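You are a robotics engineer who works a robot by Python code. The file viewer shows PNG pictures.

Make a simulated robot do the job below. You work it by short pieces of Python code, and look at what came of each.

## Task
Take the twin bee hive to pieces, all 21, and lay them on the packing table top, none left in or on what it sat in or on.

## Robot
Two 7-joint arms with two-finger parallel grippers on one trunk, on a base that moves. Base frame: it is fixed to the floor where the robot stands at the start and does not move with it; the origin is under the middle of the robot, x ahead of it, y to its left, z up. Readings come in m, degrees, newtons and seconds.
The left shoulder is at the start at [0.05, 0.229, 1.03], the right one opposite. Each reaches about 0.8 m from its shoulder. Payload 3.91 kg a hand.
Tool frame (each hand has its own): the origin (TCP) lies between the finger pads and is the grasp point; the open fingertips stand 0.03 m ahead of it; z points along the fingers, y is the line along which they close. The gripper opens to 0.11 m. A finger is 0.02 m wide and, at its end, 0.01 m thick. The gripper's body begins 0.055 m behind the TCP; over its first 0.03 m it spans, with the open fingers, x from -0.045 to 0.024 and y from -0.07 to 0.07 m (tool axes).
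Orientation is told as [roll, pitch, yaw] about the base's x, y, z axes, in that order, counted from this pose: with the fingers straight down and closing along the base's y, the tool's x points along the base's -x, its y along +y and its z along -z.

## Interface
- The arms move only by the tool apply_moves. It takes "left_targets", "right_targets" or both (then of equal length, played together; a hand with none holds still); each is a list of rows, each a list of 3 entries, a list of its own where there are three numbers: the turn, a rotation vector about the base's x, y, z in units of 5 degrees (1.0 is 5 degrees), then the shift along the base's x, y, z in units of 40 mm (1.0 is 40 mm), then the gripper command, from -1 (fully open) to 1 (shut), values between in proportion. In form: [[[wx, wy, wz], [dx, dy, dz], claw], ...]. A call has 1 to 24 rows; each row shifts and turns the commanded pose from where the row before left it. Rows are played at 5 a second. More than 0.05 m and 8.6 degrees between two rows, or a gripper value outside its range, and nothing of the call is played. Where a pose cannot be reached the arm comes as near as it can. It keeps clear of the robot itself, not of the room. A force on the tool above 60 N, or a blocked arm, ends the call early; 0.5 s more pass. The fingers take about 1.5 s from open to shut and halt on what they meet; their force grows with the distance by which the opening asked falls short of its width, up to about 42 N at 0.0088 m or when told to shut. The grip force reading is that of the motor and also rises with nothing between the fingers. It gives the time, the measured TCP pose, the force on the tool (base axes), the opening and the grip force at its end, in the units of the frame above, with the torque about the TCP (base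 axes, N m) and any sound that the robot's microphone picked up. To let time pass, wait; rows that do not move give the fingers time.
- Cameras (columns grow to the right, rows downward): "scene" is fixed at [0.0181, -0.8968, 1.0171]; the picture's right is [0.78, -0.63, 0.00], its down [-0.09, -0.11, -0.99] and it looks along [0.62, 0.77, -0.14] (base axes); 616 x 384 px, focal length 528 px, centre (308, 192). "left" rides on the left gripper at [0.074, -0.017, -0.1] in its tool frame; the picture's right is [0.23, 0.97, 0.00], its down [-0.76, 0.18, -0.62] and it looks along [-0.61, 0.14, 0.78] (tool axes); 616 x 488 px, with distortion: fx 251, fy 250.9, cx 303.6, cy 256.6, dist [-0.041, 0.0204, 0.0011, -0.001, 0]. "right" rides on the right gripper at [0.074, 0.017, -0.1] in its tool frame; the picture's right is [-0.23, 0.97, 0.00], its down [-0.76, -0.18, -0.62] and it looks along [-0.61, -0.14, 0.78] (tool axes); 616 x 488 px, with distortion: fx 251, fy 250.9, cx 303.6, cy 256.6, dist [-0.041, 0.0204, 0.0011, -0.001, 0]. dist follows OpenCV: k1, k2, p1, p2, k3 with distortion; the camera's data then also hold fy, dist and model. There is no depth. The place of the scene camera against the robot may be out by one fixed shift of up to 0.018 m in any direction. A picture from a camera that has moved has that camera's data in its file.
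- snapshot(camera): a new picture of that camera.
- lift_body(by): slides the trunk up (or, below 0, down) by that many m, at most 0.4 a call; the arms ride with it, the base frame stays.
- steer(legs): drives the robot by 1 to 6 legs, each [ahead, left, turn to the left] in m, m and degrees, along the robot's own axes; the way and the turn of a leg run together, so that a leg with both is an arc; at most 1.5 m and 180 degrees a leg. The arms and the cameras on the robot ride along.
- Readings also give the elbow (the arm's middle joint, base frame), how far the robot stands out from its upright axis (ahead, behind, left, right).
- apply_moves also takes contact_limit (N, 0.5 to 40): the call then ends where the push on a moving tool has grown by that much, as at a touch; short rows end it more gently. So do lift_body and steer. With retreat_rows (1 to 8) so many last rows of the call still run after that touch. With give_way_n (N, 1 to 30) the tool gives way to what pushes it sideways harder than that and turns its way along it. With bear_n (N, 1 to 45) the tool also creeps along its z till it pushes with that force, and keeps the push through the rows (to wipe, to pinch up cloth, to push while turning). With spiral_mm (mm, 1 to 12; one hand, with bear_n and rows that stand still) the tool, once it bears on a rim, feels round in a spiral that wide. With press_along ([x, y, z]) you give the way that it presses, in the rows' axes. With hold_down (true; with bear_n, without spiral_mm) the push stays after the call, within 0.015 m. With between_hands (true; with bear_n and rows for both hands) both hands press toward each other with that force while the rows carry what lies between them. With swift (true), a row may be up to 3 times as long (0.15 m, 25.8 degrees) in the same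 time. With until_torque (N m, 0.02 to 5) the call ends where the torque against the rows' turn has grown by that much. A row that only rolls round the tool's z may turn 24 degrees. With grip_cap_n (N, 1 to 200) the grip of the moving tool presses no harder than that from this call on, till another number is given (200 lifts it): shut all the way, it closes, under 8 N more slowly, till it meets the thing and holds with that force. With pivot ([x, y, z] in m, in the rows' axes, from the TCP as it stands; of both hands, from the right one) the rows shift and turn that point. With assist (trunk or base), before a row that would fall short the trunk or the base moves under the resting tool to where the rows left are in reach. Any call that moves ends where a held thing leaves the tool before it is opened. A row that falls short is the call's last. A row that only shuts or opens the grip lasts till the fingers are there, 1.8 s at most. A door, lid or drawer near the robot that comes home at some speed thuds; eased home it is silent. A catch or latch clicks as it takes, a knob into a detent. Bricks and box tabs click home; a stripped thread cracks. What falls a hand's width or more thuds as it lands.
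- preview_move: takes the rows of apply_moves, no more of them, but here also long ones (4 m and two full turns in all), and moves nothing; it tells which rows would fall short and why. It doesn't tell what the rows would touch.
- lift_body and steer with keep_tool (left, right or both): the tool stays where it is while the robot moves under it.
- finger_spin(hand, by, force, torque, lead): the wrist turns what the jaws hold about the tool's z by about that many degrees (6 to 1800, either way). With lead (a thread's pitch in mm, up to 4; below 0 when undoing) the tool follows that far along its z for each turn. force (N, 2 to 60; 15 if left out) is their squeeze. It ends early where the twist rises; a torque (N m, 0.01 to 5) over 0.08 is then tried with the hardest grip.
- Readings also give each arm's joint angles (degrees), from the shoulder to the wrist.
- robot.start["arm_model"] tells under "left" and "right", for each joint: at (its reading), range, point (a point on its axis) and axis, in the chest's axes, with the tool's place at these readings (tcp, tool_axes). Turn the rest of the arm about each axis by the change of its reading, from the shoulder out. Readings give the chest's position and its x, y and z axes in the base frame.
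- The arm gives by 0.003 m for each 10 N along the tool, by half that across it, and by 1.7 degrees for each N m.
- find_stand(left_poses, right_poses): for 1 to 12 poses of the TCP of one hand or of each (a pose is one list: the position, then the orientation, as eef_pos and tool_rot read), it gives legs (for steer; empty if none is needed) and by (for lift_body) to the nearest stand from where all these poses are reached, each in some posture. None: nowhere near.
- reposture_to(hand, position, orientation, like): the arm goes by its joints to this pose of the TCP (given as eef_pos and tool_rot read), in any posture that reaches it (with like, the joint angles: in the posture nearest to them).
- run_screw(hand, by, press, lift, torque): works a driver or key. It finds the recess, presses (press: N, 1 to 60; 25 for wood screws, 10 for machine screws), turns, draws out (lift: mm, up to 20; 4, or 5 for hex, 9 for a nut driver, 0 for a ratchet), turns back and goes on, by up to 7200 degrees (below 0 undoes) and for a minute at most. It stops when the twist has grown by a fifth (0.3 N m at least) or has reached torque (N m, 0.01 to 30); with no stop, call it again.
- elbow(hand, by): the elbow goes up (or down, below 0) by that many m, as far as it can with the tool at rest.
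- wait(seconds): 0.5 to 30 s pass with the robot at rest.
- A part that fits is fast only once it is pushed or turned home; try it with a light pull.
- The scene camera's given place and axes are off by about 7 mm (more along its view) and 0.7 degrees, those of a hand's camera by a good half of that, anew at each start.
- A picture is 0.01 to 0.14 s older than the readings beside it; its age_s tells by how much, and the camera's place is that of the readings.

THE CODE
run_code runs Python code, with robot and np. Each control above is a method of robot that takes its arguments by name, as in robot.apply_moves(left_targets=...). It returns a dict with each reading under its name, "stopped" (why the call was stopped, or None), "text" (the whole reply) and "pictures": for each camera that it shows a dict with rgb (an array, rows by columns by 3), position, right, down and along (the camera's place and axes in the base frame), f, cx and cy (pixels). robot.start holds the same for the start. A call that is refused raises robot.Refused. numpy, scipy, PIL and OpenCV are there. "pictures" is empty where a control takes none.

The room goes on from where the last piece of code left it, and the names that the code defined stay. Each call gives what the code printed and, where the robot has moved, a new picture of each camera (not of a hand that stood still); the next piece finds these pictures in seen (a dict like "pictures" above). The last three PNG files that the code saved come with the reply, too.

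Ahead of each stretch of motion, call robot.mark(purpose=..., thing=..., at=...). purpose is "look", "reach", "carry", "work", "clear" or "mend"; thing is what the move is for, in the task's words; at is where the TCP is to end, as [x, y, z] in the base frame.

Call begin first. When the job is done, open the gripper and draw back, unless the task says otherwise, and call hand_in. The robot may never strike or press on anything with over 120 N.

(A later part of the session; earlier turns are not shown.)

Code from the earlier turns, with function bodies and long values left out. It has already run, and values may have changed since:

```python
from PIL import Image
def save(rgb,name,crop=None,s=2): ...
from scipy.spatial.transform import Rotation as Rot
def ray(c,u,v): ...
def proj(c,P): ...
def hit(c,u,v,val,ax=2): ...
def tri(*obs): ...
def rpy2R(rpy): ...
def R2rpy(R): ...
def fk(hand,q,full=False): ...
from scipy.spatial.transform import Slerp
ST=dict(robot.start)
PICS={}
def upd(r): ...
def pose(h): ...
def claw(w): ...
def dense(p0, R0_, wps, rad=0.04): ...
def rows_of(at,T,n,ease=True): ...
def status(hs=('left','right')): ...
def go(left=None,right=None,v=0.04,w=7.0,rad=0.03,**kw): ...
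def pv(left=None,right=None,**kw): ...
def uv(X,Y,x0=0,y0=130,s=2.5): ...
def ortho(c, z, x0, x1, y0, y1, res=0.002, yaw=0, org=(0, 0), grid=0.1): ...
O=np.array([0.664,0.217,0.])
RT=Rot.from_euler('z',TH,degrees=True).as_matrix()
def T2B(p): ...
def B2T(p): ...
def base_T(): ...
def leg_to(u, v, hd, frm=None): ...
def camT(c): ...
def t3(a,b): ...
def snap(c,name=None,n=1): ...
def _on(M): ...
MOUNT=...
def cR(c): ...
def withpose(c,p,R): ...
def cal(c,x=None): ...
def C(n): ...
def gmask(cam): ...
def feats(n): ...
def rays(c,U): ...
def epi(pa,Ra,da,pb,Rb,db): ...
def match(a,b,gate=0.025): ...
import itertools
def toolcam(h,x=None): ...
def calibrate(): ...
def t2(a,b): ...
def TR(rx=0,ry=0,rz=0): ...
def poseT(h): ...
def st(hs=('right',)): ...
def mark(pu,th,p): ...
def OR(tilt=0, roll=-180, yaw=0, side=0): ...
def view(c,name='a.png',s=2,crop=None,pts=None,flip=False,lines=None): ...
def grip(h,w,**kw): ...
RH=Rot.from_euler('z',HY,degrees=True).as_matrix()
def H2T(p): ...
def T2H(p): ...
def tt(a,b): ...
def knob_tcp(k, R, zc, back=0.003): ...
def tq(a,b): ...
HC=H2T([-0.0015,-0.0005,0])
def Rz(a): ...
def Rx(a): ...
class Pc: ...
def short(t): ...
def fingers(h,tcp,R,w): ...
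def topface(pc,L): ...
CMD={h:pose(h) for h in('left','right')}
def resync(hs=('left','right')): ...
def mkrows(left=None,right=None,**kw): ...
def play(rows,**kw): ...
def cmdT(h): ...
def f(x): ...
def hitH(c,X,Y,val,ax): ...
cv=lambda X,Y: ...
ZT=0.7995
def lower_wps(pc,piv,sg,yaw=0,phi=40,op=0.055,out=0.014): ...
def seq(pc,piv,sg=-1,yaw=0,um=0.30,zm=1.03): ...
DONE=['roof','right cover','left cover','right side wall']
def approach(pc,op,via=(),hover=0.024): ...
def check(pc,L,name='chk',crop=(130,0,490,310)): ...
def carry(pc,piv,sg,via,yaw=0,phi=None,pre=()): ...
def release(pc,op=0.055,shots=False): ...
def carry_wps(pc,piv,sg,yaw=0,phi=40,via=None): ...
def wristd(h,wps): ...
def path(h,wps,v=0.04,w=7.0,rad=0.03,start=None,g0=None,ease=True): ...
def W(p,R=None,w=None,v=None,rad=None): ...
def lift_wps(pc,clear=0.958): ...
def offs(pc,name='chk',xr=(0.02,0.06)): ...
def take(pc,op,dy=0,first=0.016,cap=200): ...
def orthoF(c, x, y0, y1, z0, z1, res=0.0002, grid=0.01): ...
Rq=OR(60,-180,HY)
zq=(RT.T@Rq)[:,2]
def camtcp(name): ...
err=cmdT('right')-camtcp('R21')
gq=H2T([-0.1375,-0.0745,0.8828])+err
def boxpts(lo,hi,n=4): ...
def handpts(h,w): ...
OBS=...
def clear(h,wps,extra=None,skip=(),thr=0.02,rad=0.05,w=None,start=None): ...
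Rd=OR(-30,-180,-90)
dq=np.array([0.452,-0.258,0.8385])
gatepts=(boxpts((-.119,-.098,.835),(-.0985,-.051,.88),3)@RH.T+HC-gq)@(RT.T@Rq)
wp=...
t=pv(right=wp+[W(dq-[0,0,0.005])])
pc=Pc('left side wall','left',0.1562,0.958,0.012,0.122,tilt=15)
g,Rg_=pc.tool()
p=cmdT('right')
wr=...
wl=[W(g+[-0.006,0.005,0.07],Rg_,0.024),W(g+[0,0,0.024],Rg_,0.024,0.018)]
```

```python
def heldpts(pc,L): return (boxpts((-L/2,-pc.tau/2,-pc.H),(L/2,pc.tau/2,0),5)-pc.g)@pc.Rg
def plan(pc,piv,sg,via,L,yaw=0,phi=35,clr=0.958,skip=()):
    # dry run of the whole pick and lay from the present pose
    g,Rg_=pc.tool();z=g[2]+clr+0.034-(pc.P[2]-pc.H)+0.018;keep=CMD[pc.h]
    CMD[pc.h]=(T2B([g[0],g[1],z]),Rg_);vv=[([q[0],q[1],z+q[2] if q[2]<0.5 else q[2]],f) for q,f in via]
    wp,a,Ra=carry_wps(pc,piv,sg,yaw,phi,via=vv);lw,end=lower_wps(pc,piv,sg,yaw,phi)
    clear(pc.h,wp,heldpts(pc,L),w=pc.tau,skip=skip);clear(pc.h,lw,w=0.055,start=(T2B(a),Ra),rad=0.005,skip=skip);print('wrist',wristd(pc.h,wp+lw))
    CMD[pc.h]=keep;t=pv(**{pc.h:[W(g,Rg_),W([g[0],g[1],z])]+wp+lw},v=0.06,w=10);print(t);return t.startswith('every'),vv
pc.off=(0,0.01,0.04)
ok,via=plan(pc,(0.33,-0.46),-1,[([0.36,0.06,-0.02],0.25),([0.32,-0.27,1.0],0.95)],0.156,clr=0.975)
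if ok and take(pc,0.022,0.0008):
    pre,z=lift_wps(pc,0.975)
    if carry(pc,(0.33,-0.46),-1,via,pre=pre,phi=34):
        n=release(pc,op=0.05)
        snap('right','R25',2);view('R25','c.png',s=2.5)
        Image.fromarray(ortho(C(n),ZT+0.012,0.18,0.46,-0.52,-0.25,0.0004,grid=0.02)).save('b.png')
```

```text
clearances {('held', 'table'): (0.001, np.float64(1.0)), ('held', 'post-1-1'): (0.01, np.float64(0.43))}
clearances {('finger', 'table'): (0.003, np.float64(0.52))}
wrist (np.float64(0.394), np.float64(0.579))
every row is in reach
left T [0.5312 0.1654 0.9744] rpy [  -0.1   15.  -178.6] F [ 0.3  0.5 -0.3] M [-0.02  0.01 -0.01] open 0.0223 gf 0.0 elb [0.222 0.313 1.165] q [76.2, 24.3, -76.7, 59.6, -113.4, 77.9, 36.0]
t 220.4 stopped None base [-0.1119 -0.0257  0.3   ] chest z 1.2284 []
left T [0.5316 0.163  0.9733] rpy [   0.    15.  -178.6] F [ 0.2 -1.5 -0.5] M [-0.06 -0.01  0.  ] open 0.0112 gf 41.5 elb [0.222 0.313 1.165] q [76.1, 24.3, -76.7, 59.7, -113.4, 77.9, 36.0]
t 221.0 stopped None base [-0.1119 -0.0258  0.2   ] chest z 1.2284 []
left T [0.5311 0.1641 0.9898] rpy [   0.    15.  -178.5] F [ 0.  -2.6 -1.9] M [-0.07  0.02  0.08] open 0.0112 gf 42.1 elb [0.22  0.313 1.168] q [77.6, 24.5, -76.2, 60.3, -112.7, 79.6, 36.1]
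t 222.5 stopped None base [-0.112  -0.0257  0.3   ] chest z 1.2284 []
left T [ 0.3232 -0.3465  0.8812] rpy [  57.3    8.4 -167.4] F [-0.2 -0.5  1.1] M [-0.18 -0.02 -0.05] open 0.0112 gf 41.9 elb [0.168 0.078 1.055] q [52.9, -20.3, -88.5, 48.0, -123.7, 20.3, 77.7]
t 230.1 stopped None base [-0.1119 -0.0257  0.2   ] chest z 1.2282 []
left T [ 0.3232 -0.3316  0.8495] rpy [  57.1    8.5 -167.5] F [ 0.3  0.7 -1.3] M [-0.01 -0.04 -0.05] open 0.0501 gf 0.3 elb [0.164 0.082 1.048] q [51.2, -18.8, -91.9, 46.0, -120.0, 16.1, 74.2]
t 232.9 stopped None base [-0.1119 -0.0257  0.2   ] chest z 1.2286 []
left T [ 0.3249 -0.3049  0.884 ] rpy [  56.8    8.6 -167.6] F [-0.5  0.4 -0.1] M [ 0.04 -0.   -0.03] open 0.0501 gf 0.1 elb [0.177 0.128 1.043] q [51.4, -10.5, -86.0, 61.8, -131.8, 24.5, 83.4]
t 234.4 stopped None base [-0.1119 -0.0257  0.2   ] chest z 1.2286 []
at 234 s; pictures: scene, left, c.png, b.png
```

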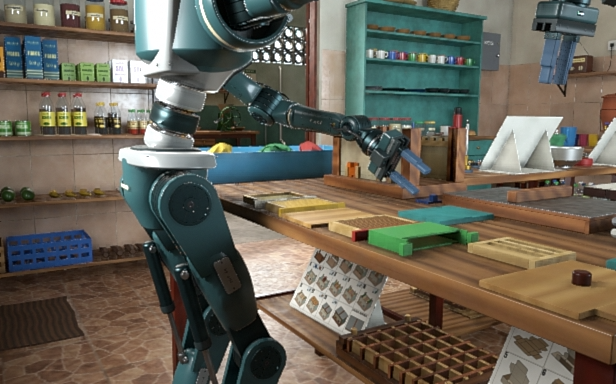

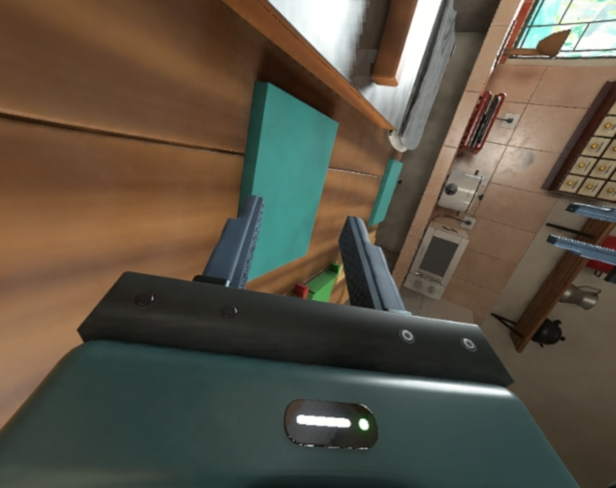

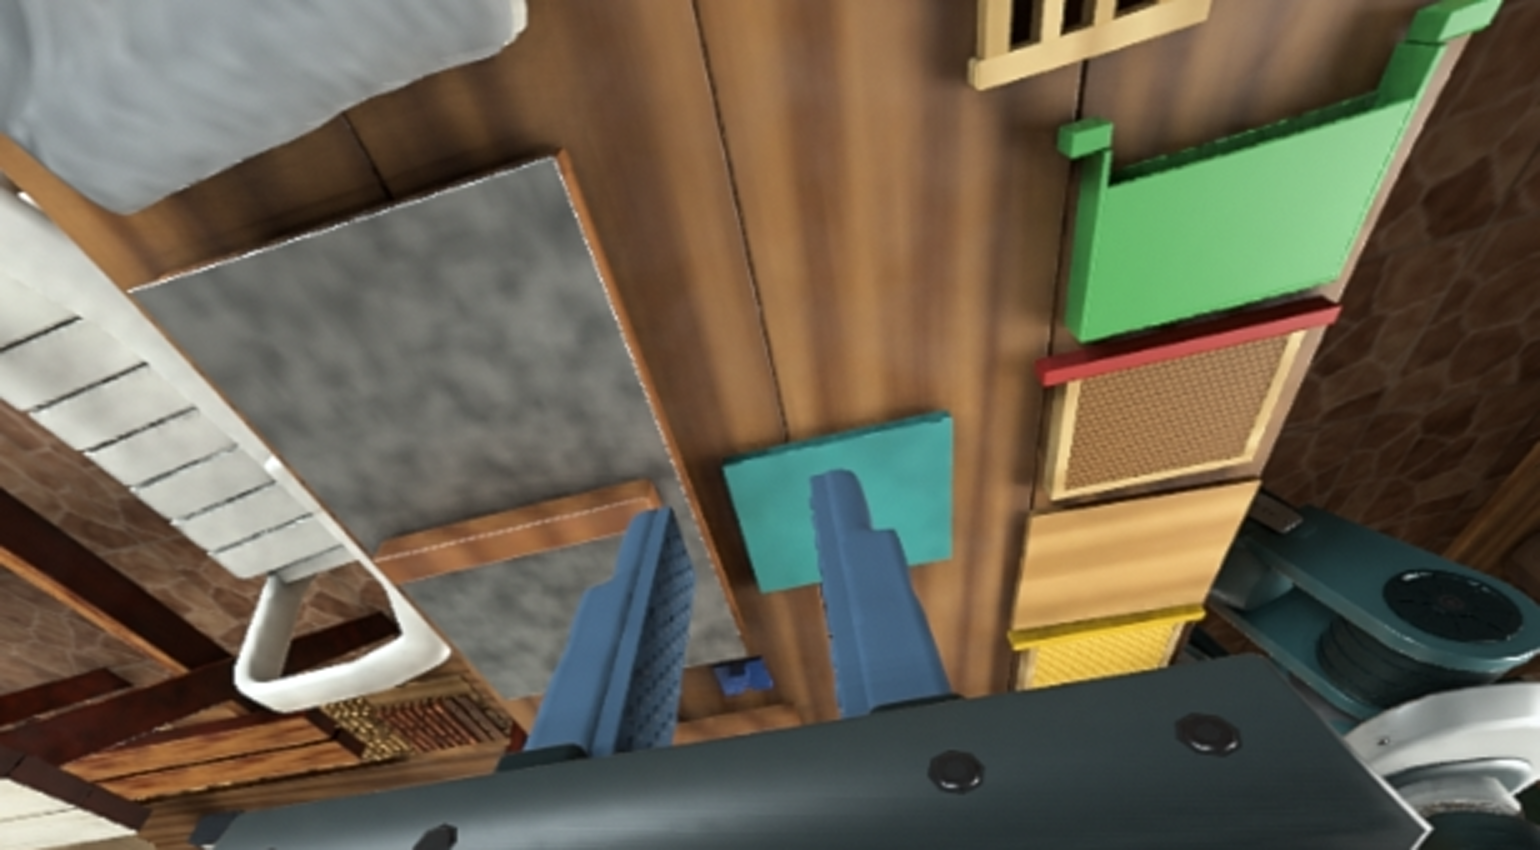

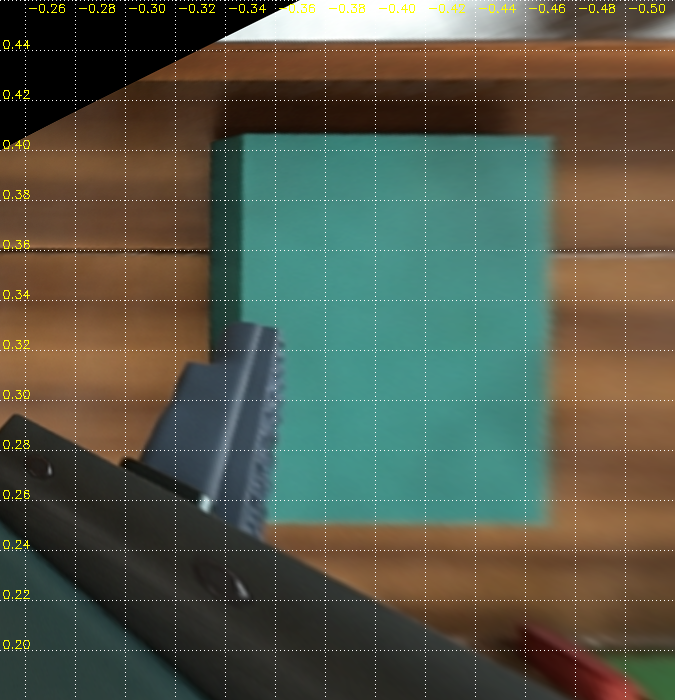

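```python
OBS['sideL']=('T',(0.25,-0.47,0.8),(0.407,-0.346,0.812))
def approach(pc,op,via=(),hover=0.024,thr=0.012):
    g,Rg_=pc.tool();R0_=CMD[pc.h][1];sl=Slerp([0,1],Rot.from_matrix([R0_,Rg_]))
    wp=[W(q,sl(f).as_matrix(),op if f>0.5 else None) for q,f in via]+[W(g+[-0.006,0,hover+0.04],Rg_,op),W(g+[0,0,hover],Rg_,op,0.018)]
    t=pv(**{pc.h:wp+[W(g)]});b=clear(pc.h,wp)
    if not t.startswith('every') or any(v[0]<thr for k,v in b.items() if 0.03<v[1]<0.97): print(t);return False
    mark('reach',pc.name,g);go(**{pc.h:wp},v=0.045,rad=0.05);st((pc.h,));return True
def clear(h,wps,extra=None,skip=(),thr=0.02,rad=0.05,w=None,start=None):
    at,T=path(h,wps,start=start or CMD[h],rad=rad);best={}
    for t in np.linspace(0,T,80):
        p,R,g=at(t);op=(1-g)*0.055 if w is None else w;HP=handpts(h,op)
        if extra is not None: HP['held']=extra
        for part,P in HP.items():
            Q=(p+P@R.T-O)@RT;QH=(Q-HC)@RH
            for nm,(fr,lo,hi) in OBS.items():
                if nm in skip: continue
                X=Q if fr=='T' else QH;d=np.maximum(np.array(lo)-X,X-np.array(hi));dist=np.where((d>0).any(1),np.linalg.norm(np.maximum(d,0),axis=1),d.max(1)).min()
                if dist<best.get((part,nm),(9,))[0]: best[part,nm]=(round(float(dist),3),round(float(t/T),2))
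    print('clearances',{k:v for k,v in best.items() if v[0]<thr});return best
def cycle(pc,op,via_in,piv,sg,via_out,L,yaw=0,phi=35,xr=(0.02,0.06),cap=200,hover=0.024,op2=None):
    if not approach(pc,op,via_in,hover=hover): return
    check(pc,L);dy=offs(pc,xr=xr)
    ok,via=plan(pc,piv,sg,via_out,L,yaw,phi)
    if ok and abs(dy)<0.0035 and take(pc,op2 or op,dy,cap=cap):
        pre,z=lift_wps(pc)
        if carry(pc,piv,sg,via,yaw=yaw,pre=pre,phi=phi):
            n=release(pc);c0=np.array(piv)+(Rz(yaw)@np.array([0,-sg*0.05,0]))[:2]
            Image.fromarray(ortho(C(n),ZT+pc.tau,c0[0]-0.13,c0[0]+0.13,c0[1]-0.17,c0[1]+0.13,0.0004,grid=0.02)).save('b.png');return n
pc=Pc('white frame (left)','left',0.089,0.956,0.018,0.104,tilt=15,depth=0.015);pc.off=(0,0.01,0.04)
cycle(pc,0.0235,[([0.32,-0.2,1.0],0.3),([0.42,0.06,1.075],0.9)],(0.315,-0.325),-1,[([0.33,0.05,-0.015],0.25),([0.305,-0.15,0.99],0.95)],0.167)
```

```text
clearances {}
left T [0.533  0.0979 0.9955] rpy [  -0.1   15.1 -178.7] F [ 0.2 -0.5  0.8] M [ 0.   -0.01  0.01] open 0.0236 gf 0.1 elb [0.237 0.269 1.188] q [81.8, 16.2, -83.9, 56.3, -108.8, 77.5, 42.1]
t 238.2 stopped None base [-0.1119 -0.0257  0.2   ] chest z 1.2301 []
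tcp in piece frame [-0.0058  0.0023  0.0395] cam-based [-0.0064  0.0002  0.04  ] want [-0.0057  0.      0.0166]
bar at -0.0012 score 965.6 -> dy -0.0014
clearances {('held', 'table'): (0.001, 1.0), ('held', 'sideL'): (0.011, 1.0)}
clearances {('finger', 'table'): (0.003, 0.62)}
wrist (np.float64(0.36), np.float64(0.562))
every row is in reach
left T [0.5343 0.0962 0.9727] rpy [  -0.1   15.1 -178.7] F [ 0.1 -0.2 -0.1] M [-0.01  0.01  0.02] open 0.0236 gf 0.1 elb [0.236 0.265 1.175] q [79.9, 15.3, -84.6, 54.5, -109.6, 75.2, 41.7]
t 239.8 stopped None base [-0.1119 -0.0257  0.2   ] chest z 1.2301 []
left T [0.5342 0.0962 0.9727] rpy [  -0.1   15.1 -178.7] F [0.1 0.1 0.7] M [-0.01 -0.    0.  ] open 0.017 gf 41.6 elb [0.241 0.263 1.177] q [79.9, 15.3, -84.6, 54.5, -109.6, 75.1, 41.7]
t 240.4 stopped None base [-0.1119 -0.0257  0.2   ] chest z 1.2301 []
left T [0.5329 0.095  0.9881] rpy [  -0.1   15.1 -178.7] F [ 0.2 -0.1 -0.9] M [ 0.   -0.02 -0.01] open 0.0169 gf 42.0 elb [0.238 0.268 1.185] q [81.2, 15.7, -84.1, 55.5, -109.0, 76.8, 42.0]
t 241.7 stopped None base [-0.1119 -0.0257  0.2   ] chest z 1.2301 []
left T [ 0.3106 -0.2279  0.8785] rpy [  55.9    8.5 -167.7] F [-0.5  0.3  0.4] M [ 0.04  0.01 -0.03] open 0.0169 gf 41.8 elb [0.169 0.206 1.023] q [48.0, 4.4, -84.1, 80.5, -137.5, 28.9, 86.8]
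t 246.8 stopped None base [-0.1119 -0.0257  0.2   ] chest z 1.2277 []
left T [ 0.3086 -0.2131  0.851 ] rpy [  55.9    8.5 -167.7] F [-0.9 -0.3 -0.5] M [ 0.   -0.01  0.  ] open 0.055 gf 0.7 elb [0.165 0.213 1.014] q [46.8, 6.1, -86.2, 78.7, -136.7, 24.6, 85.1]
t 249.1 stopped None base [-0.1119 -0.0257  0.2   ] chest z 1.2271 []
left T [ 0.3106 -0.1903  0.8854] rpy [  55.9    8.6 -167.7] F [-0.1  1.3 -0.7] M [-0.05 -0.02 -0.01] open 0.0546 gf 0.1 elb [0.173 0.247 1.029] q [49.0, 11.7, -84.4, 88.3, -136.6, 29.4, 87.6]
t 250.7 stopped None base [-0.1119 -0.0257  0.2   ] chest z 1.2269 []
at 251 s; pictures: scene, left, a.png, b.png
```

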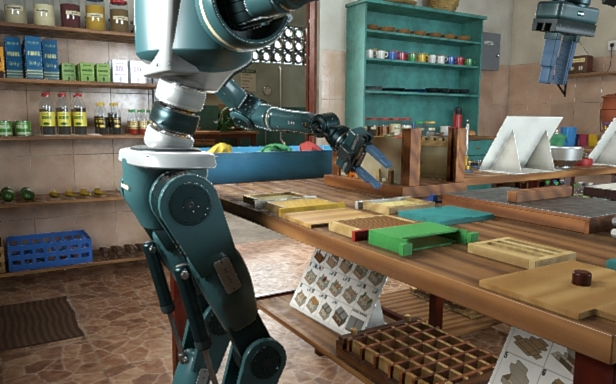

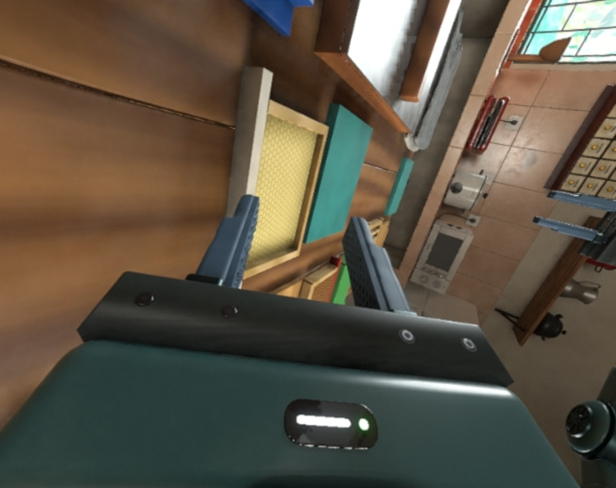

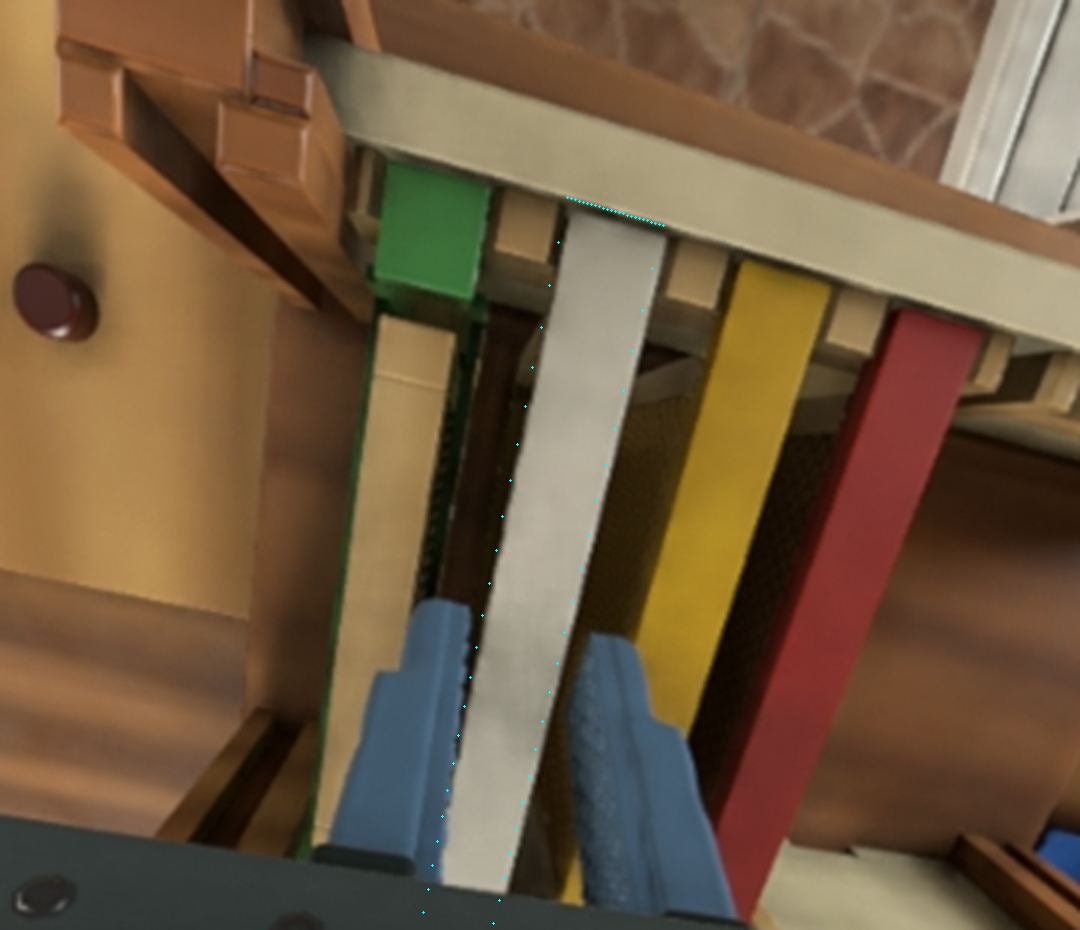

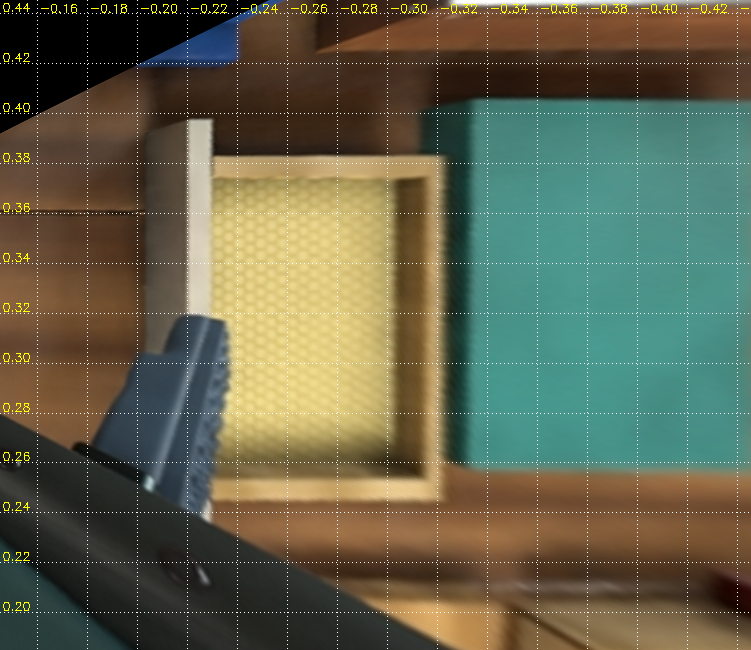

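```python
OBS['far row']=('T',(0.22,-0.325,0.8),(0.398,-0.22,0.818))
pc=Pc('yellow frame (left)','left',0.0555,0.956,0.018,0.104,tilt=15,depth=0.015);pc.off=(0,0.005,0.04)
cycle(pc,0.0235,[([0.315,-0.10,1.0],0.35),([0.42,0.04,1.075],0.9)],(0.305,-0.201),-1,[([0.33,0.04,-0.015],0.25),([0.30,-0.06,0.99],0.95)],0.167)
```

```text
clearances {}
left T [0.536  0.0629 0.9973] rpy [   0.    14.8 -178.5] F [-0.6  0.   0.2] M [ 0.02 -0.03 -0.02] open 0.023 gf 0.1 elb [0.245 0.243 1.194] q [83.4, 10.5, -85.7, 51.2, -107.1, 77.2, 42.9]
t 253.8 stopped None base [-0.1119 -0.0257  0.2   ] chest z 1.2273 []
tcp in piece frame [-0.0038  0.0007  0.0413] cam-based [-0.0045 -0.0005  0.042 ] want [-0.0057  0.      0.0166]
bar at -0.0008 score 305.1 -> dy -0.0003
clearances {('held', 'table'): (0.001, 1.0), ('held', 'far row'): (0.009, 1.0)}
clearances {('finger', 'table'): (0.003, 0.62)}
wrist (np.float64(0.344), np.float64(0.57))
every row is in reach
left T [0.5331 0.0623 0.9734] rpy [   0.    14.8 -178.5] F [ 0.1 -0.4 -0.5] M [-0.    0.01 -0.03] open 0.023 gf 0.1 elb [0.243 0.239 1.181] q [81.2, 10.5, -86.6, 51.2, -108.1, 75.0, 43.4]
t 255.5 stopped None base [-0.1119 -0.0257  0.3   ] chest z 1.2273 []
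left T [0.533  0.0621 0.9733] rpy [   0.    14.8 -178.5] F [-0.7 -0.6 -0.4] M [0.02 0.   0.  ] open 0.0173 gf 42.0 elb [0.243 0.239 1.181] q [81.1, 10.5, -86.6, 51.2, -108.1, 74.9, 43.5]
t 256.1 stopped None base [-0.1119 -0.0257  0.2   ] chest z 1.2273 []
left T [0.5352 0.0637 0.9897] rpy [   0.    14.7 -178.5] F [ 0.2 -0.2 -2.7] M [-0.01  0.02  0.03] open 0.0173 gf 42.0 elb [0.245 0.242 1.191] q [82.6, 10.8, -86.0, 51.7, -107.5, 76.5, 43.3]
t 257.5 stopped None base [-0.1119 -0.0257  0.3   ] chest z 1.2273 []
left T [ 0.3003 -0.1046  0.8785] rpy [  55.8    8.5 -167.3] F [-0.2 -0.4 -2. ] M [0.12 0.04 0.01] open 0.0173 gf 41.8 elb [0.146 0.322 1.03 ] q [45.8, 26.5, -82.5, 99.4, -132.0, 27.4, 81.0]
t 262.8 stopped None base [-0.1119 -0.0257  0.2   ] chest z 1.2275 []
left T [ 0.2989 -0.0933  0.8516] rpy [  55.8    8.5 -167.9] F [-0.3  0.5 -0.7] M [ 0.04  0.02 -0.01] open 0.0554 gf 0.8 elb [0.142 0.328 1.03 ] q [45.2, 27.8, -85.0, 96.4, -128.4, 22.7, 76.1]
t 265.0 stopped None base [-0.1119 -0.0257  0.3   ] chest z 1.2275 []
left T [ 0.2999 -0.0643  0.8872] rpy [  55.7    8.5 -167.9] F [ 0.1 -0.4 -0.9] M [-0.05  0.03  0.01] open 0.0554 gf 0.0 elb [0.14 0.36 1.05] q [47.9, 33.8, -83.8, 103.8, -125.4, 25.3, 76.4]
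t 266.4 stopped None base [-0.1119 -0.0257  0.2   ] chest z 1.2279 []
at 266 s; pictures: scene, left, a.png, b.png
```

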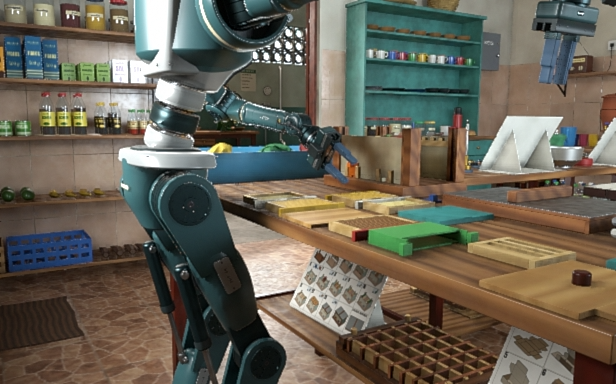

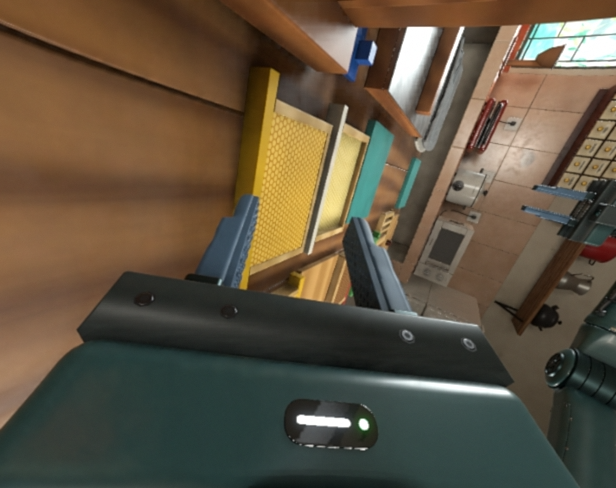

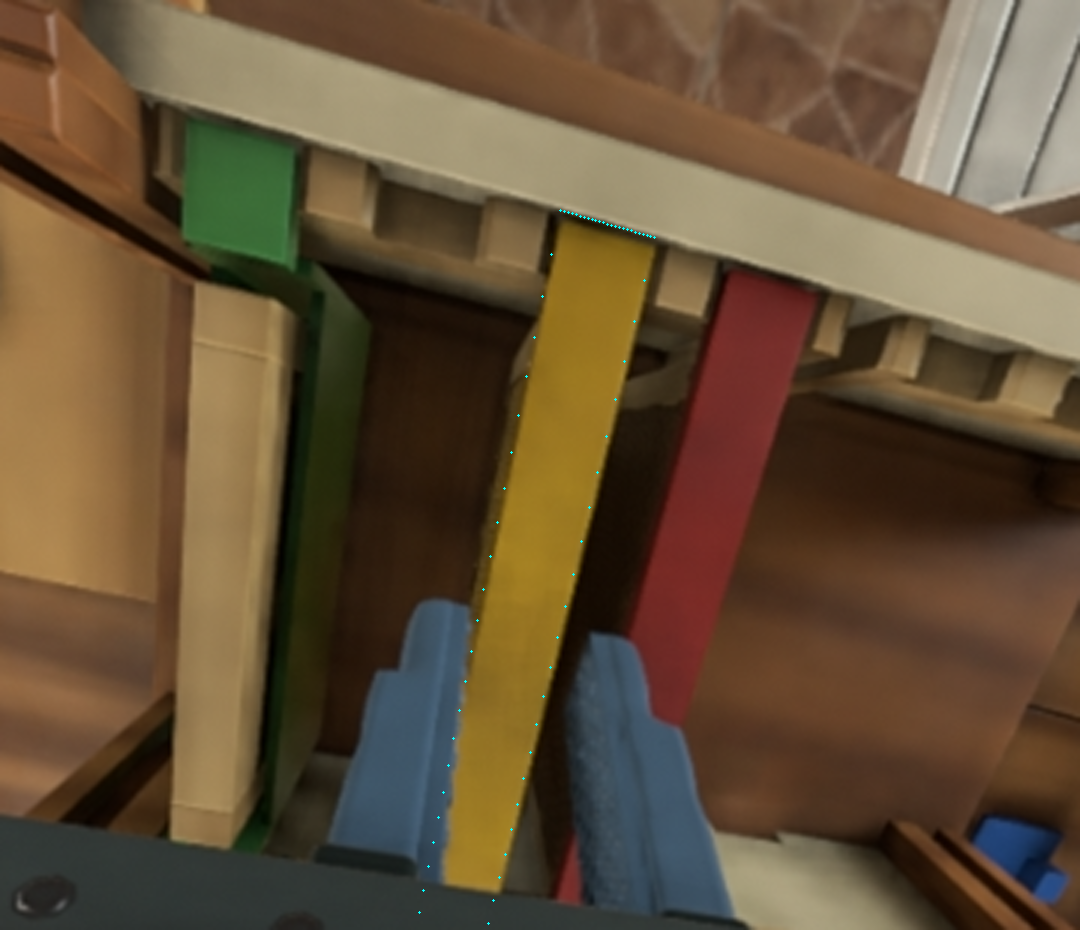

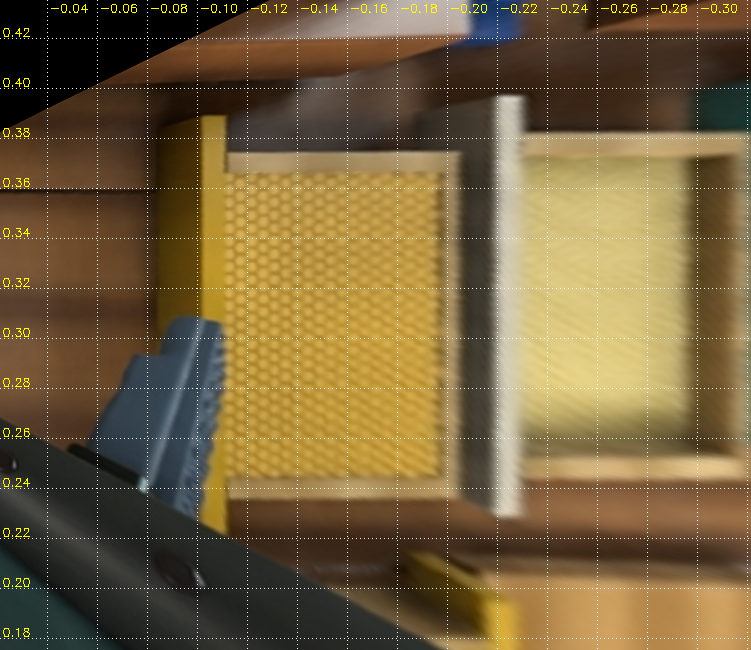

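```python
OBS['far row']=('T',(0.22,-0.325,0.8),(0.398,-0.101,0.818))
pc=Pc('red frame (left)','left',0.0225,0.956,0.018,0.104,tilt=17,depth=0.015);pc.off=(0,0.005,0.04)
cycle(pc,0.028,[([0.315,-0.03,1.0],0.45),([0.42,0.025,1.075],0.9)],(0.301,-0.081),-1,[([0.33,0.035,-0.015],0.25),([0.295,0.025,0.99],0.95)],0.167,op2=0.026)
```

```text
clearances {}
left T [0.5335 0.0315 0.9979] rpy [  -0.2   16.9 -178.4] F [-0.4  0.2  0.6] M [-0.04  0.    0.04] open 0.0278 gf 0.1 elb [0.247 0.221 1.192] q [82.7, 7.0, -85.5, 50.7, -110.1, 76.5, 46.5]
t 269.5 stopped None base [-0.1119 -0.0257  0.3   ] chest z 1.2301 []
tcp in piece frame [-0.0072  0.0024  0.0419] cam-based [-0.0075  0.0025  0.0429] want [-0.0064  0.      0.0166]
bar at -0.0002 score 54.6 -> dy -0.0027
clearances {('held', 'table'): (0.001, 1.0), ('held', 'far row'): (0.01, 1.0)}
clearances {('finger', 'table'): (0.003, 0.62)}
wrist (np.float64(0.322), np.float64(0.573))
every row is in reach
left T [0.535  0.0287 0.9746] rpy [  -0.1   16.9 -178.4] F [-0.4  1.3  0.5] M [-0.    0.03  0.  ] open 0.0264 gf 0.1 elb [0.245 0.217 1.181] q [80.6, 6.0, -86.3, 49.1, -111.1, 74.0, 46.5]
t 271.2 stopped None base [-0.1119 -0.0257  0.2   ] chest z 1.2301 []
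left T [0.535  0.0289 0.9745] rpy [  -0.1   16.9 -178.4] F [0.2 0.6 0.5] M [-0.03  0.03 -0.02] open 0.0173 gf 42.1 elb [0.245 0.217 1.181] q [80.6, 6.0, -86.3, 49.1, -111.1, 74.0, 46.5]
t 271.7 stopped None base [-0.1119 -0.0257  0.3   ] chest z 1.2301 []
left T [0.5335 0.0268 0.9888] rpy [  -0.1   16.9 -178.4] F [ 1.2 -0.4 -0.6] M [0.02 0.04 0.02] open 0.0171 gf 41.9 elb [0.243 0.215 1.187] q [81.9, 6.1, -85.8, 49.4, -110.4, 75.4, 46.3]
t 273.2 stopped None base [-0.1119 -0.0257  0.2   ] chest z 1.2301 []
left T [0.2951 0.015  0.876 ] rpy [  56.1    9.7 -165.9] F [-0.9 -0.1 -0.8] M [ 0.1  -0.04 -0.02] open 0.0171 gf 41.8 elb [0.097 0.413 1.063] q [43.3, 46.7, -80.7, 108.2, -113.4, 20.5, 60.8]
t 278.3 stopped None base [-0.1119 -0.0257  0.2   ] chest z 1.2273 []
left T [0.2954 0.0294 0.8513] rpy [  56.1    9.7 -166. ] F [-0.7 -0.2  0. ] M [-0.01  0.01 -0.02] open 0.0551 gf 0.6 elb [0.097 0.416 1.07 ] q [44.9, 47.4, -86.2, 104.3, -104.9, 14.8, 51.8]
t 280.6 stopped None base [-0.1119 -0.0257  0.2   ] chest z 1.2273 []
left T [0.2942 0.0545 0.887 ] rpy [  56.     9.6 -165.9] F [-0.4  0.7 -0.2] M [0.03 0.   0.01] open 0.0551 gf 0.2 elb [0.087 0.444 1.098] q [47.8, 53.9, -85.3, 110.3, -99.1, 17.1, 49.1]
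t 282.1 stopped None base [-0.1119 -0.0257  0.2   ] chest z 1.2273 []
at 282 s; pictures: scene, left, a.png, b.png
```

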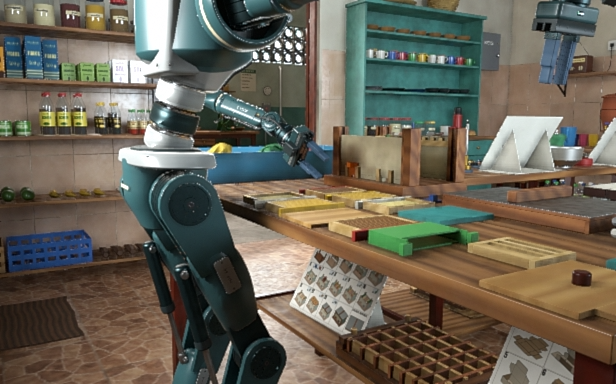

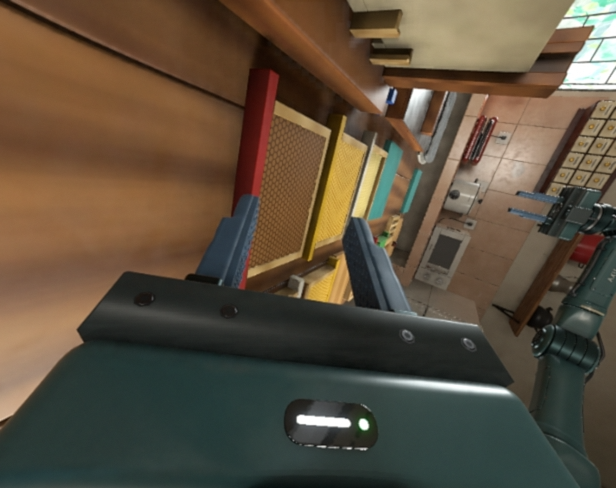

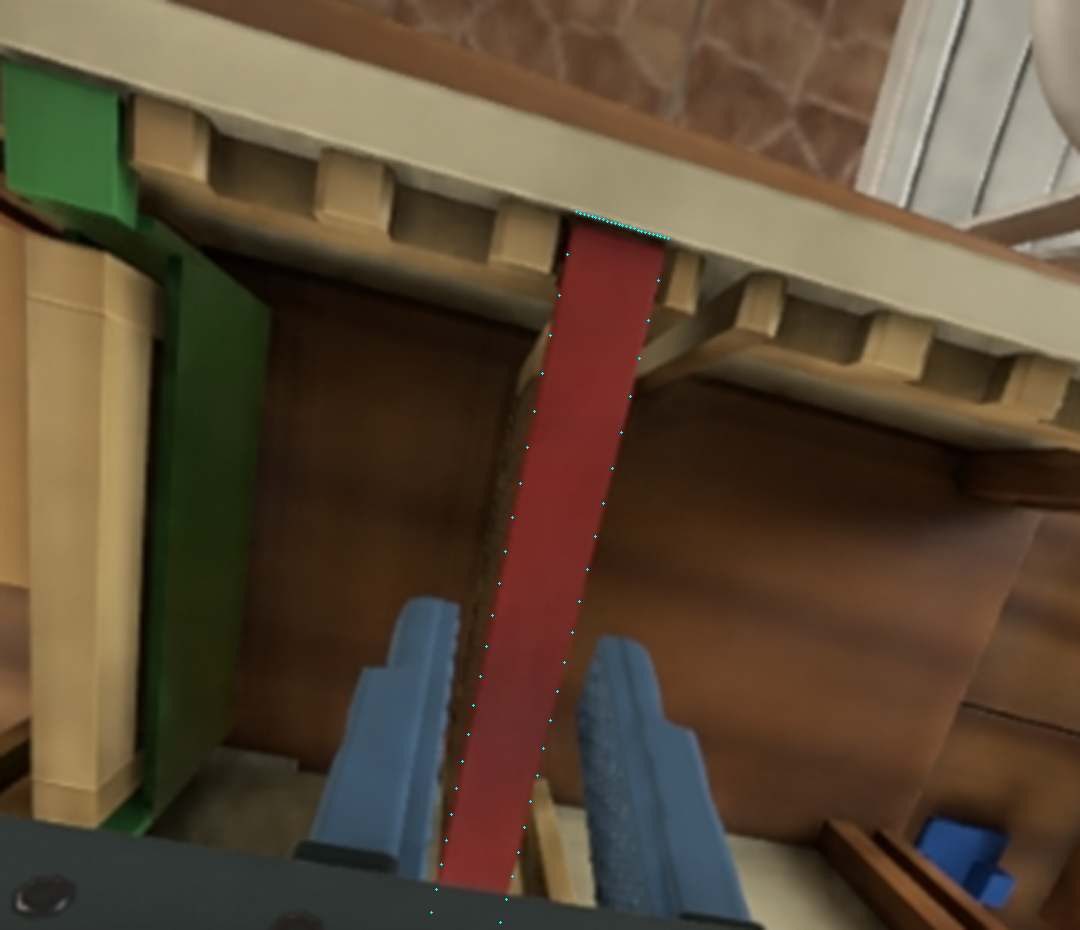

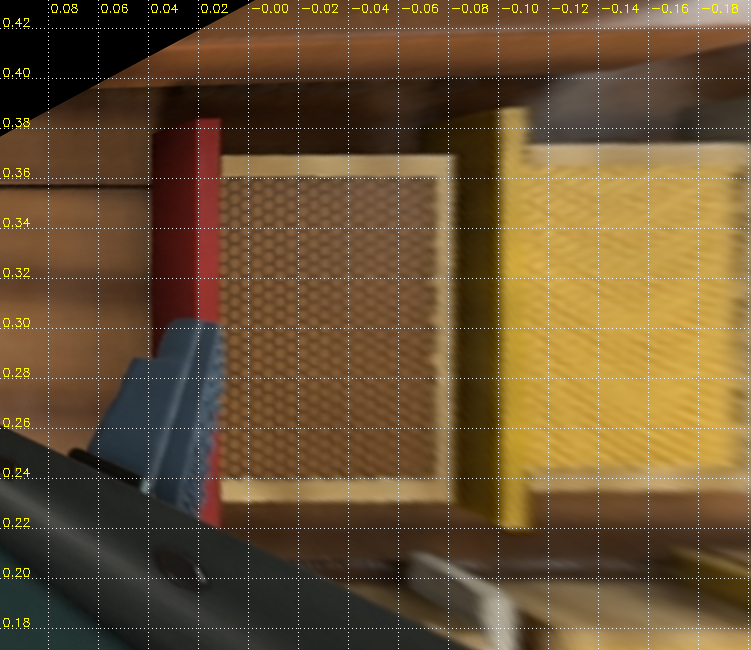

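```python
OBS['far row']=('T',(0.217,-0.325,0.8),(0.398,0.021,0.818))
pc=Pc('feeder ladder (left)','left',0.1222,0.956,0.014,0.098,tilt=20,depth=0.016);pc.off=(-0.005,0,0.04)
piv=(0.468,0.262);via_out=[([0.38,0.15,-0.01],0.3),([0.35,0.25,0.99],0.95)]
if approach(pc,0.028,[([0.315,0.08,1.0],0.45),([0.42,0.12,1.075],0.9)]):
    check(pc,0.119);dy=offs(pc,xr=(0.015,0.045))
    ok,via=plan(pc,piv,-1,via_out,0.119,90,35)
```

```text
clearances {}
left T [0.5305 0.1288 0.9961] rpy [   0.2   19.9 -178.6] F [ 0.6  1.  -0.8] M [0.02 0.01 0.02] open 0.028 gf 0.1 elb [0.226 0.31  1.187] q [80.9, 23.9, -84.4, 65.4, -112.1, 73.6, 44.4]
t 285.2 stopped None base [-0.1119 -0.0257  0.3   ] chest z 1.2307 []
tcp in piece frame [-0.0075  0.0001  0.0401] cam-based [-0.0069  0.0015  0.0399] want [-0.0075  0.      0.0156]
bar at -0.0007 score 140.9 -> dy -0.0022
clearances {('held', 'table'): (0.001, 1.0), ('held', 'front'): (0.017, 0.62), ('held', 'coverL'): (0.019, 1.0), ('held', 'post-1+1'): (-0.004, 0.44)}
clearances {('finger', 'table'): (0.003, 0.42)}
wrist (np.float64(0.29), np.float64(0.536))
left hand would fall short: row 14, 15, 16, 17, 18, 19, 20, 21, 22, 23, 24 (row 14: joint 5, 7 at its end (1 is at the shoulder); short by 0.034 m and 7.0 degrees; another posture of the arm reaches the last pose; with assist the robot looks for a place from which the rows are in reach)
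at 285 s; pictures: scene, left, b.png, a.png
```

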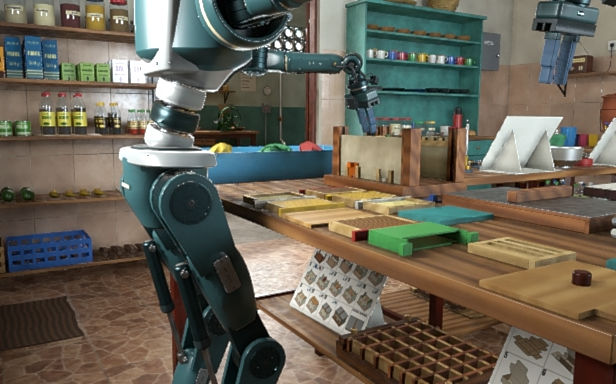

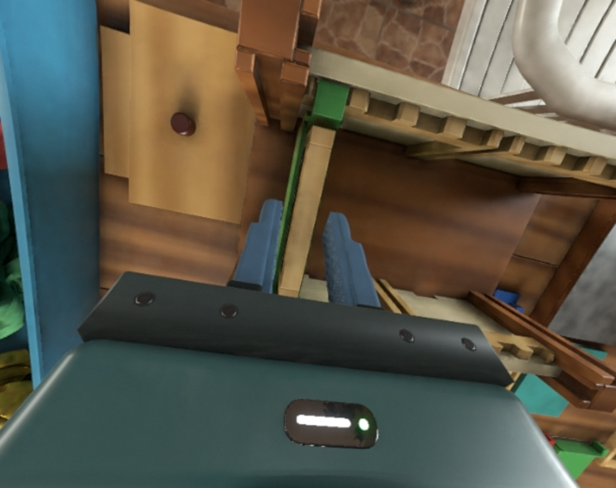

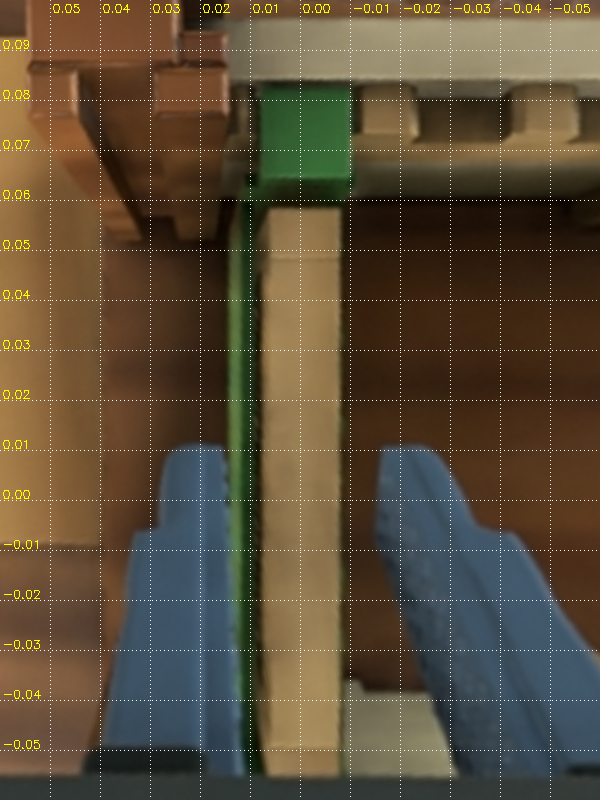

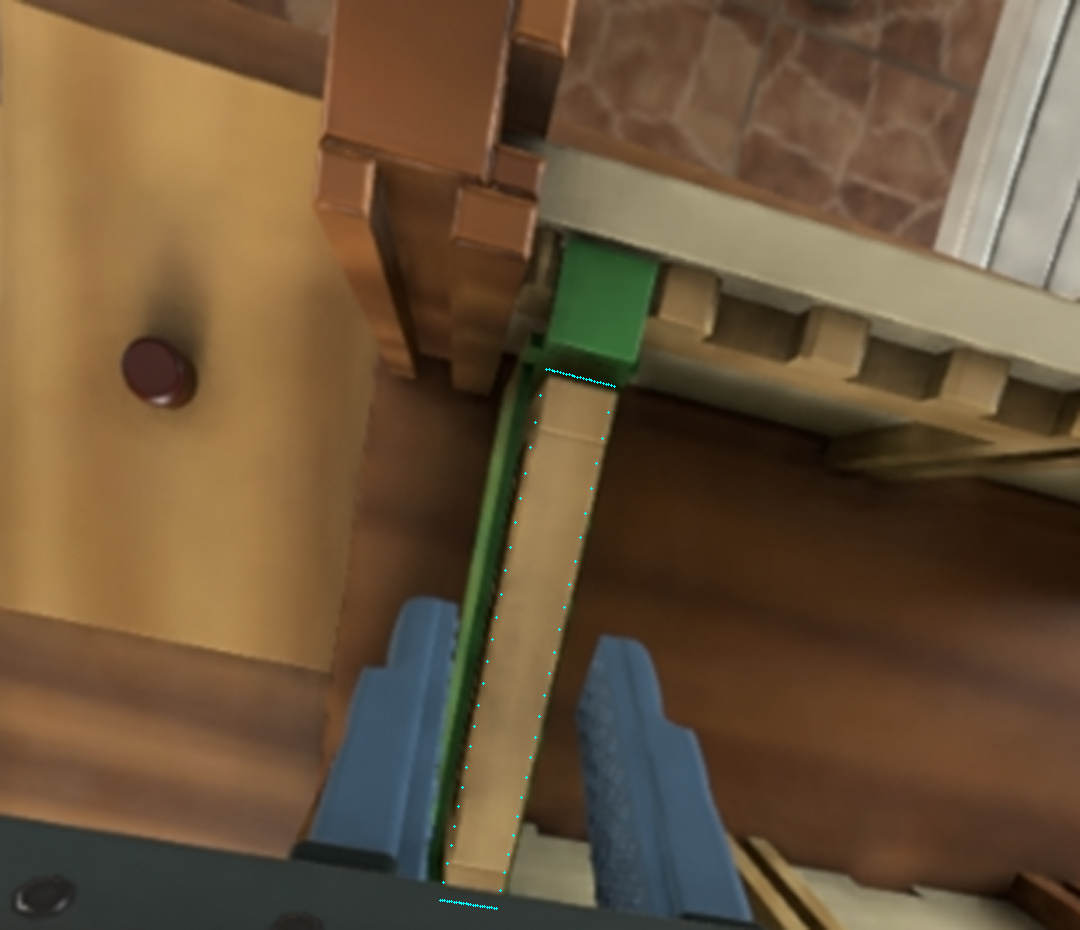

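```python
for piv,sg,yaw,off,vo in(((0.385,0.235),1,-90,(-0.005,0,0.04),[([0.35,0.14,-0.005],0.25),([0.29,0.22,1.0],0.95)]),
                  ((0.29,0.25),-1,-90,(0,0,0.04),[([0.37,0.14,-0.0],0.25),([0.38,0.25,1.02],0.95)]),
                  ((0.33,0.305),1,0,(0,0,0.04),[([0.35,0.14,-0.005],0.25),([0.32,0.2,1.0],0.95)]),
                  ((0.298,0.04),-1,0,(0,0.005,0.04),[([0.35,0.125,-0.01],0.25),([0.295,0.135,0.99],0.95)])):
    pc.off=off;print('==',piv,sg,yaw);plan(pc,piv,sg,vo,0.119,yaw,35)
```

```text
== (0.385, 0.235) 1 -90
clearances {('wrist', 'tub'): (0.019, 1.0), ('held', 'table'): (0.001, 1.0), ('held', 'base'): (0.009, 1.0), ('held', 'post-1+1'): (0.005, 0.47)}
clearances {('finger', 'table'): (0.003, 0.42), ('wrist', 'tub'): (0.008, 0.7)}
wrist (np.float64(0.239), np.float64(0.536))
every row is in reach
== (0.29, 0.25) -1 -90
clearances {('body', 'tub'): (0.013, 1.0), ('cam', 'post-1+1'): (0.016, 0.87), ('wrist', 'tub'): (0.008, 1.0), ('held', 'table'): (0.001, 1.0)}
clearances {('finger', 'table'): (0.003, 0.42), ('body', 'tub'): (0.013, 1.0), ('cam', 'post-1+1'): (0.016, 0.1), ('wrist', 'tub'): (0.002, 0.13)}
wrist (np.float64(0.428), np.float64(0.684))
left hand would fall short: row 14, 15, 16, 17, 18, 19, 20, 21, 22, 23, 24 (row 14: joint 3, 6 at its end (1 is at the shoulder); short by 0.015 m and 3.0 degrees; no clear posture reaches the last pose from here; it does with the base 0.1 m ahead and 0.0 to the left and the trunk moved by -0.15; with assist the robot looks for a place from which the rows are in reach)
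== (0.33, 0.305) 1 0
clearances {('held', 'table'): (0.001, 1.0), ('held', 'post-1+1'): (0.013, 0.33)}
clearances {('finger', 'table'): (0.003, 0.42)}
wrist (np.float64(0.356), np.float64(0.536))
every row is in reach
== (0.298, 0.04) -1 0
clearances {('held', 'table'): (0.001, 1.0), ('held', 'far row'): (0.011, 1.0)}
clearances {('finger', 'table'): (0.003, 0.42), ('wrist', 'tub'): (0.016, 0.75)}
wrist (np.float64(0.318), np.float64(0.536))
every row is in reach
at 285 s; pictures: scene
```

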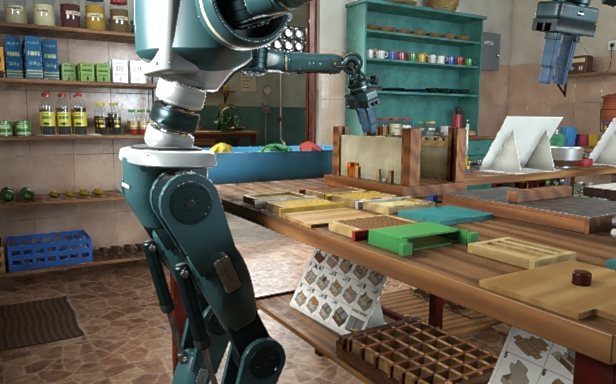

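```python
pc.off=(0,0,0.04);piv=(0.325,0.315)
ok,via=plan(pc,piv,1,[([0.33,0.125,-0.0],0.2),([0.31,0.2,1.0],0.95)],0.119,0,35)
if ok and take(pc,0.024,-0.0018):
    pre,z=lift_wps(pc)
    if carry(pc,piv,1,via,pre=pre,phi=35):
        n=release(pc,op=0.05)
        Image.fromarray(ortho(C(n),ZT+0.014,0.2,0.46,0.12,0.40,0.0004,grid=0.02)).save('b.png')
```

```text
clearances {('held', 'table'): (0.001, 1.0)}
clearances {('finger', 'table'): (0.003, 0.42)}
wrist (np.float64(0.343), np.float64(0.536))
every row is in reach
left T [0.5301 0.1289 0.9722] rpy [   0.1   19.9 -178.7] F [-0.4 -0.7  0.2] M [ 0.02 -0.02  0.03] open 0.025 gf 0.0 elb [0.226 0.305 1.174] q [78.8, 23.3, -85.2, 64.5, -113.3, 71.3, 44.8]
t 287.0 stopped None base [-0.1119 -0.0257  0.2   ] chest z 1.2307 []
left T [0.5302 0.1291 0.9722] rpy [   0.1   19.9 -178.7] F [-0.4 -1.  -0.4] M [ 0.02 -0.05 -0.03] open 0.0127 gf 41.2 elb [0.226 0.305 1.174] q [78.8, 23.3, -85.2, 64.5, -113.3, 71.3, 44.8]
t 287.8 stopped None base [-0.1119 -0.0257  0.2   ] chest z 1.2307 []
left T [0.5311 0.1289 0.9894] rpy [   0.2   19.9 -178.6] F [-0.7  0.6 -0.1] M [ 0.   -0.02  0.02] open 0.0127 gf 42.0 elb [0.228 0.306 1.181] q [80.3, 23.4, -84.6, 64.8, -112.5, 73.0, 44.5]
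t 289.2 stopped None base [-0.1119 -0.0257  0.2   ] chest z 1.2307 []
left T [0.3182 0.2263 0.8753] rpy [-56.4  11.2 163.5] F [ 0.4 -1.  -0.1] M [-0.01  0.02 -0.03] open 0.0127 gf 42.2 elb [0.237 0.287 1.193] q [86.5, 18.9, -135.8, 101.2, -126.3, 99.4, 86.5]
t 294.3 stopped None base [-0.1119 -0.0257  0.3   ] chest z 1.2248 []
left T [0.3157 0.2114 0.8508] rpy [-56.4  11.2 163.5] F [ 0.1 -0.3 -0.4] M [-0.02 -0.01  0.02] open 0.0498 gf 0.3 elb [0.234 0.269 1.173] q [82.5, 15.5, -135.4, 96.5, -126.5, 99.1, 87.1]
t 296.4 stopped None base [-0.1119 -0.0257  0.3   ] chest z 1.2248 []
left T [0.319  0.1862 0.8853] rpy [-56.4  11.2 163.4] F [-0.3 -0.3  1.2] M [ 0.02 -0.02  0.05] open 0.0497 gf 0.1 elb [0.24  0.266 1.189] q [85.7, 14.0, -131.8, 99.3, -122.9, 103.2, 86.3]
t 297.9 stopped None base [-0.1119 -0.0257  0.2   ] chest z 1.2248 []
at 298 s; pictures: scene, left, b.png
```

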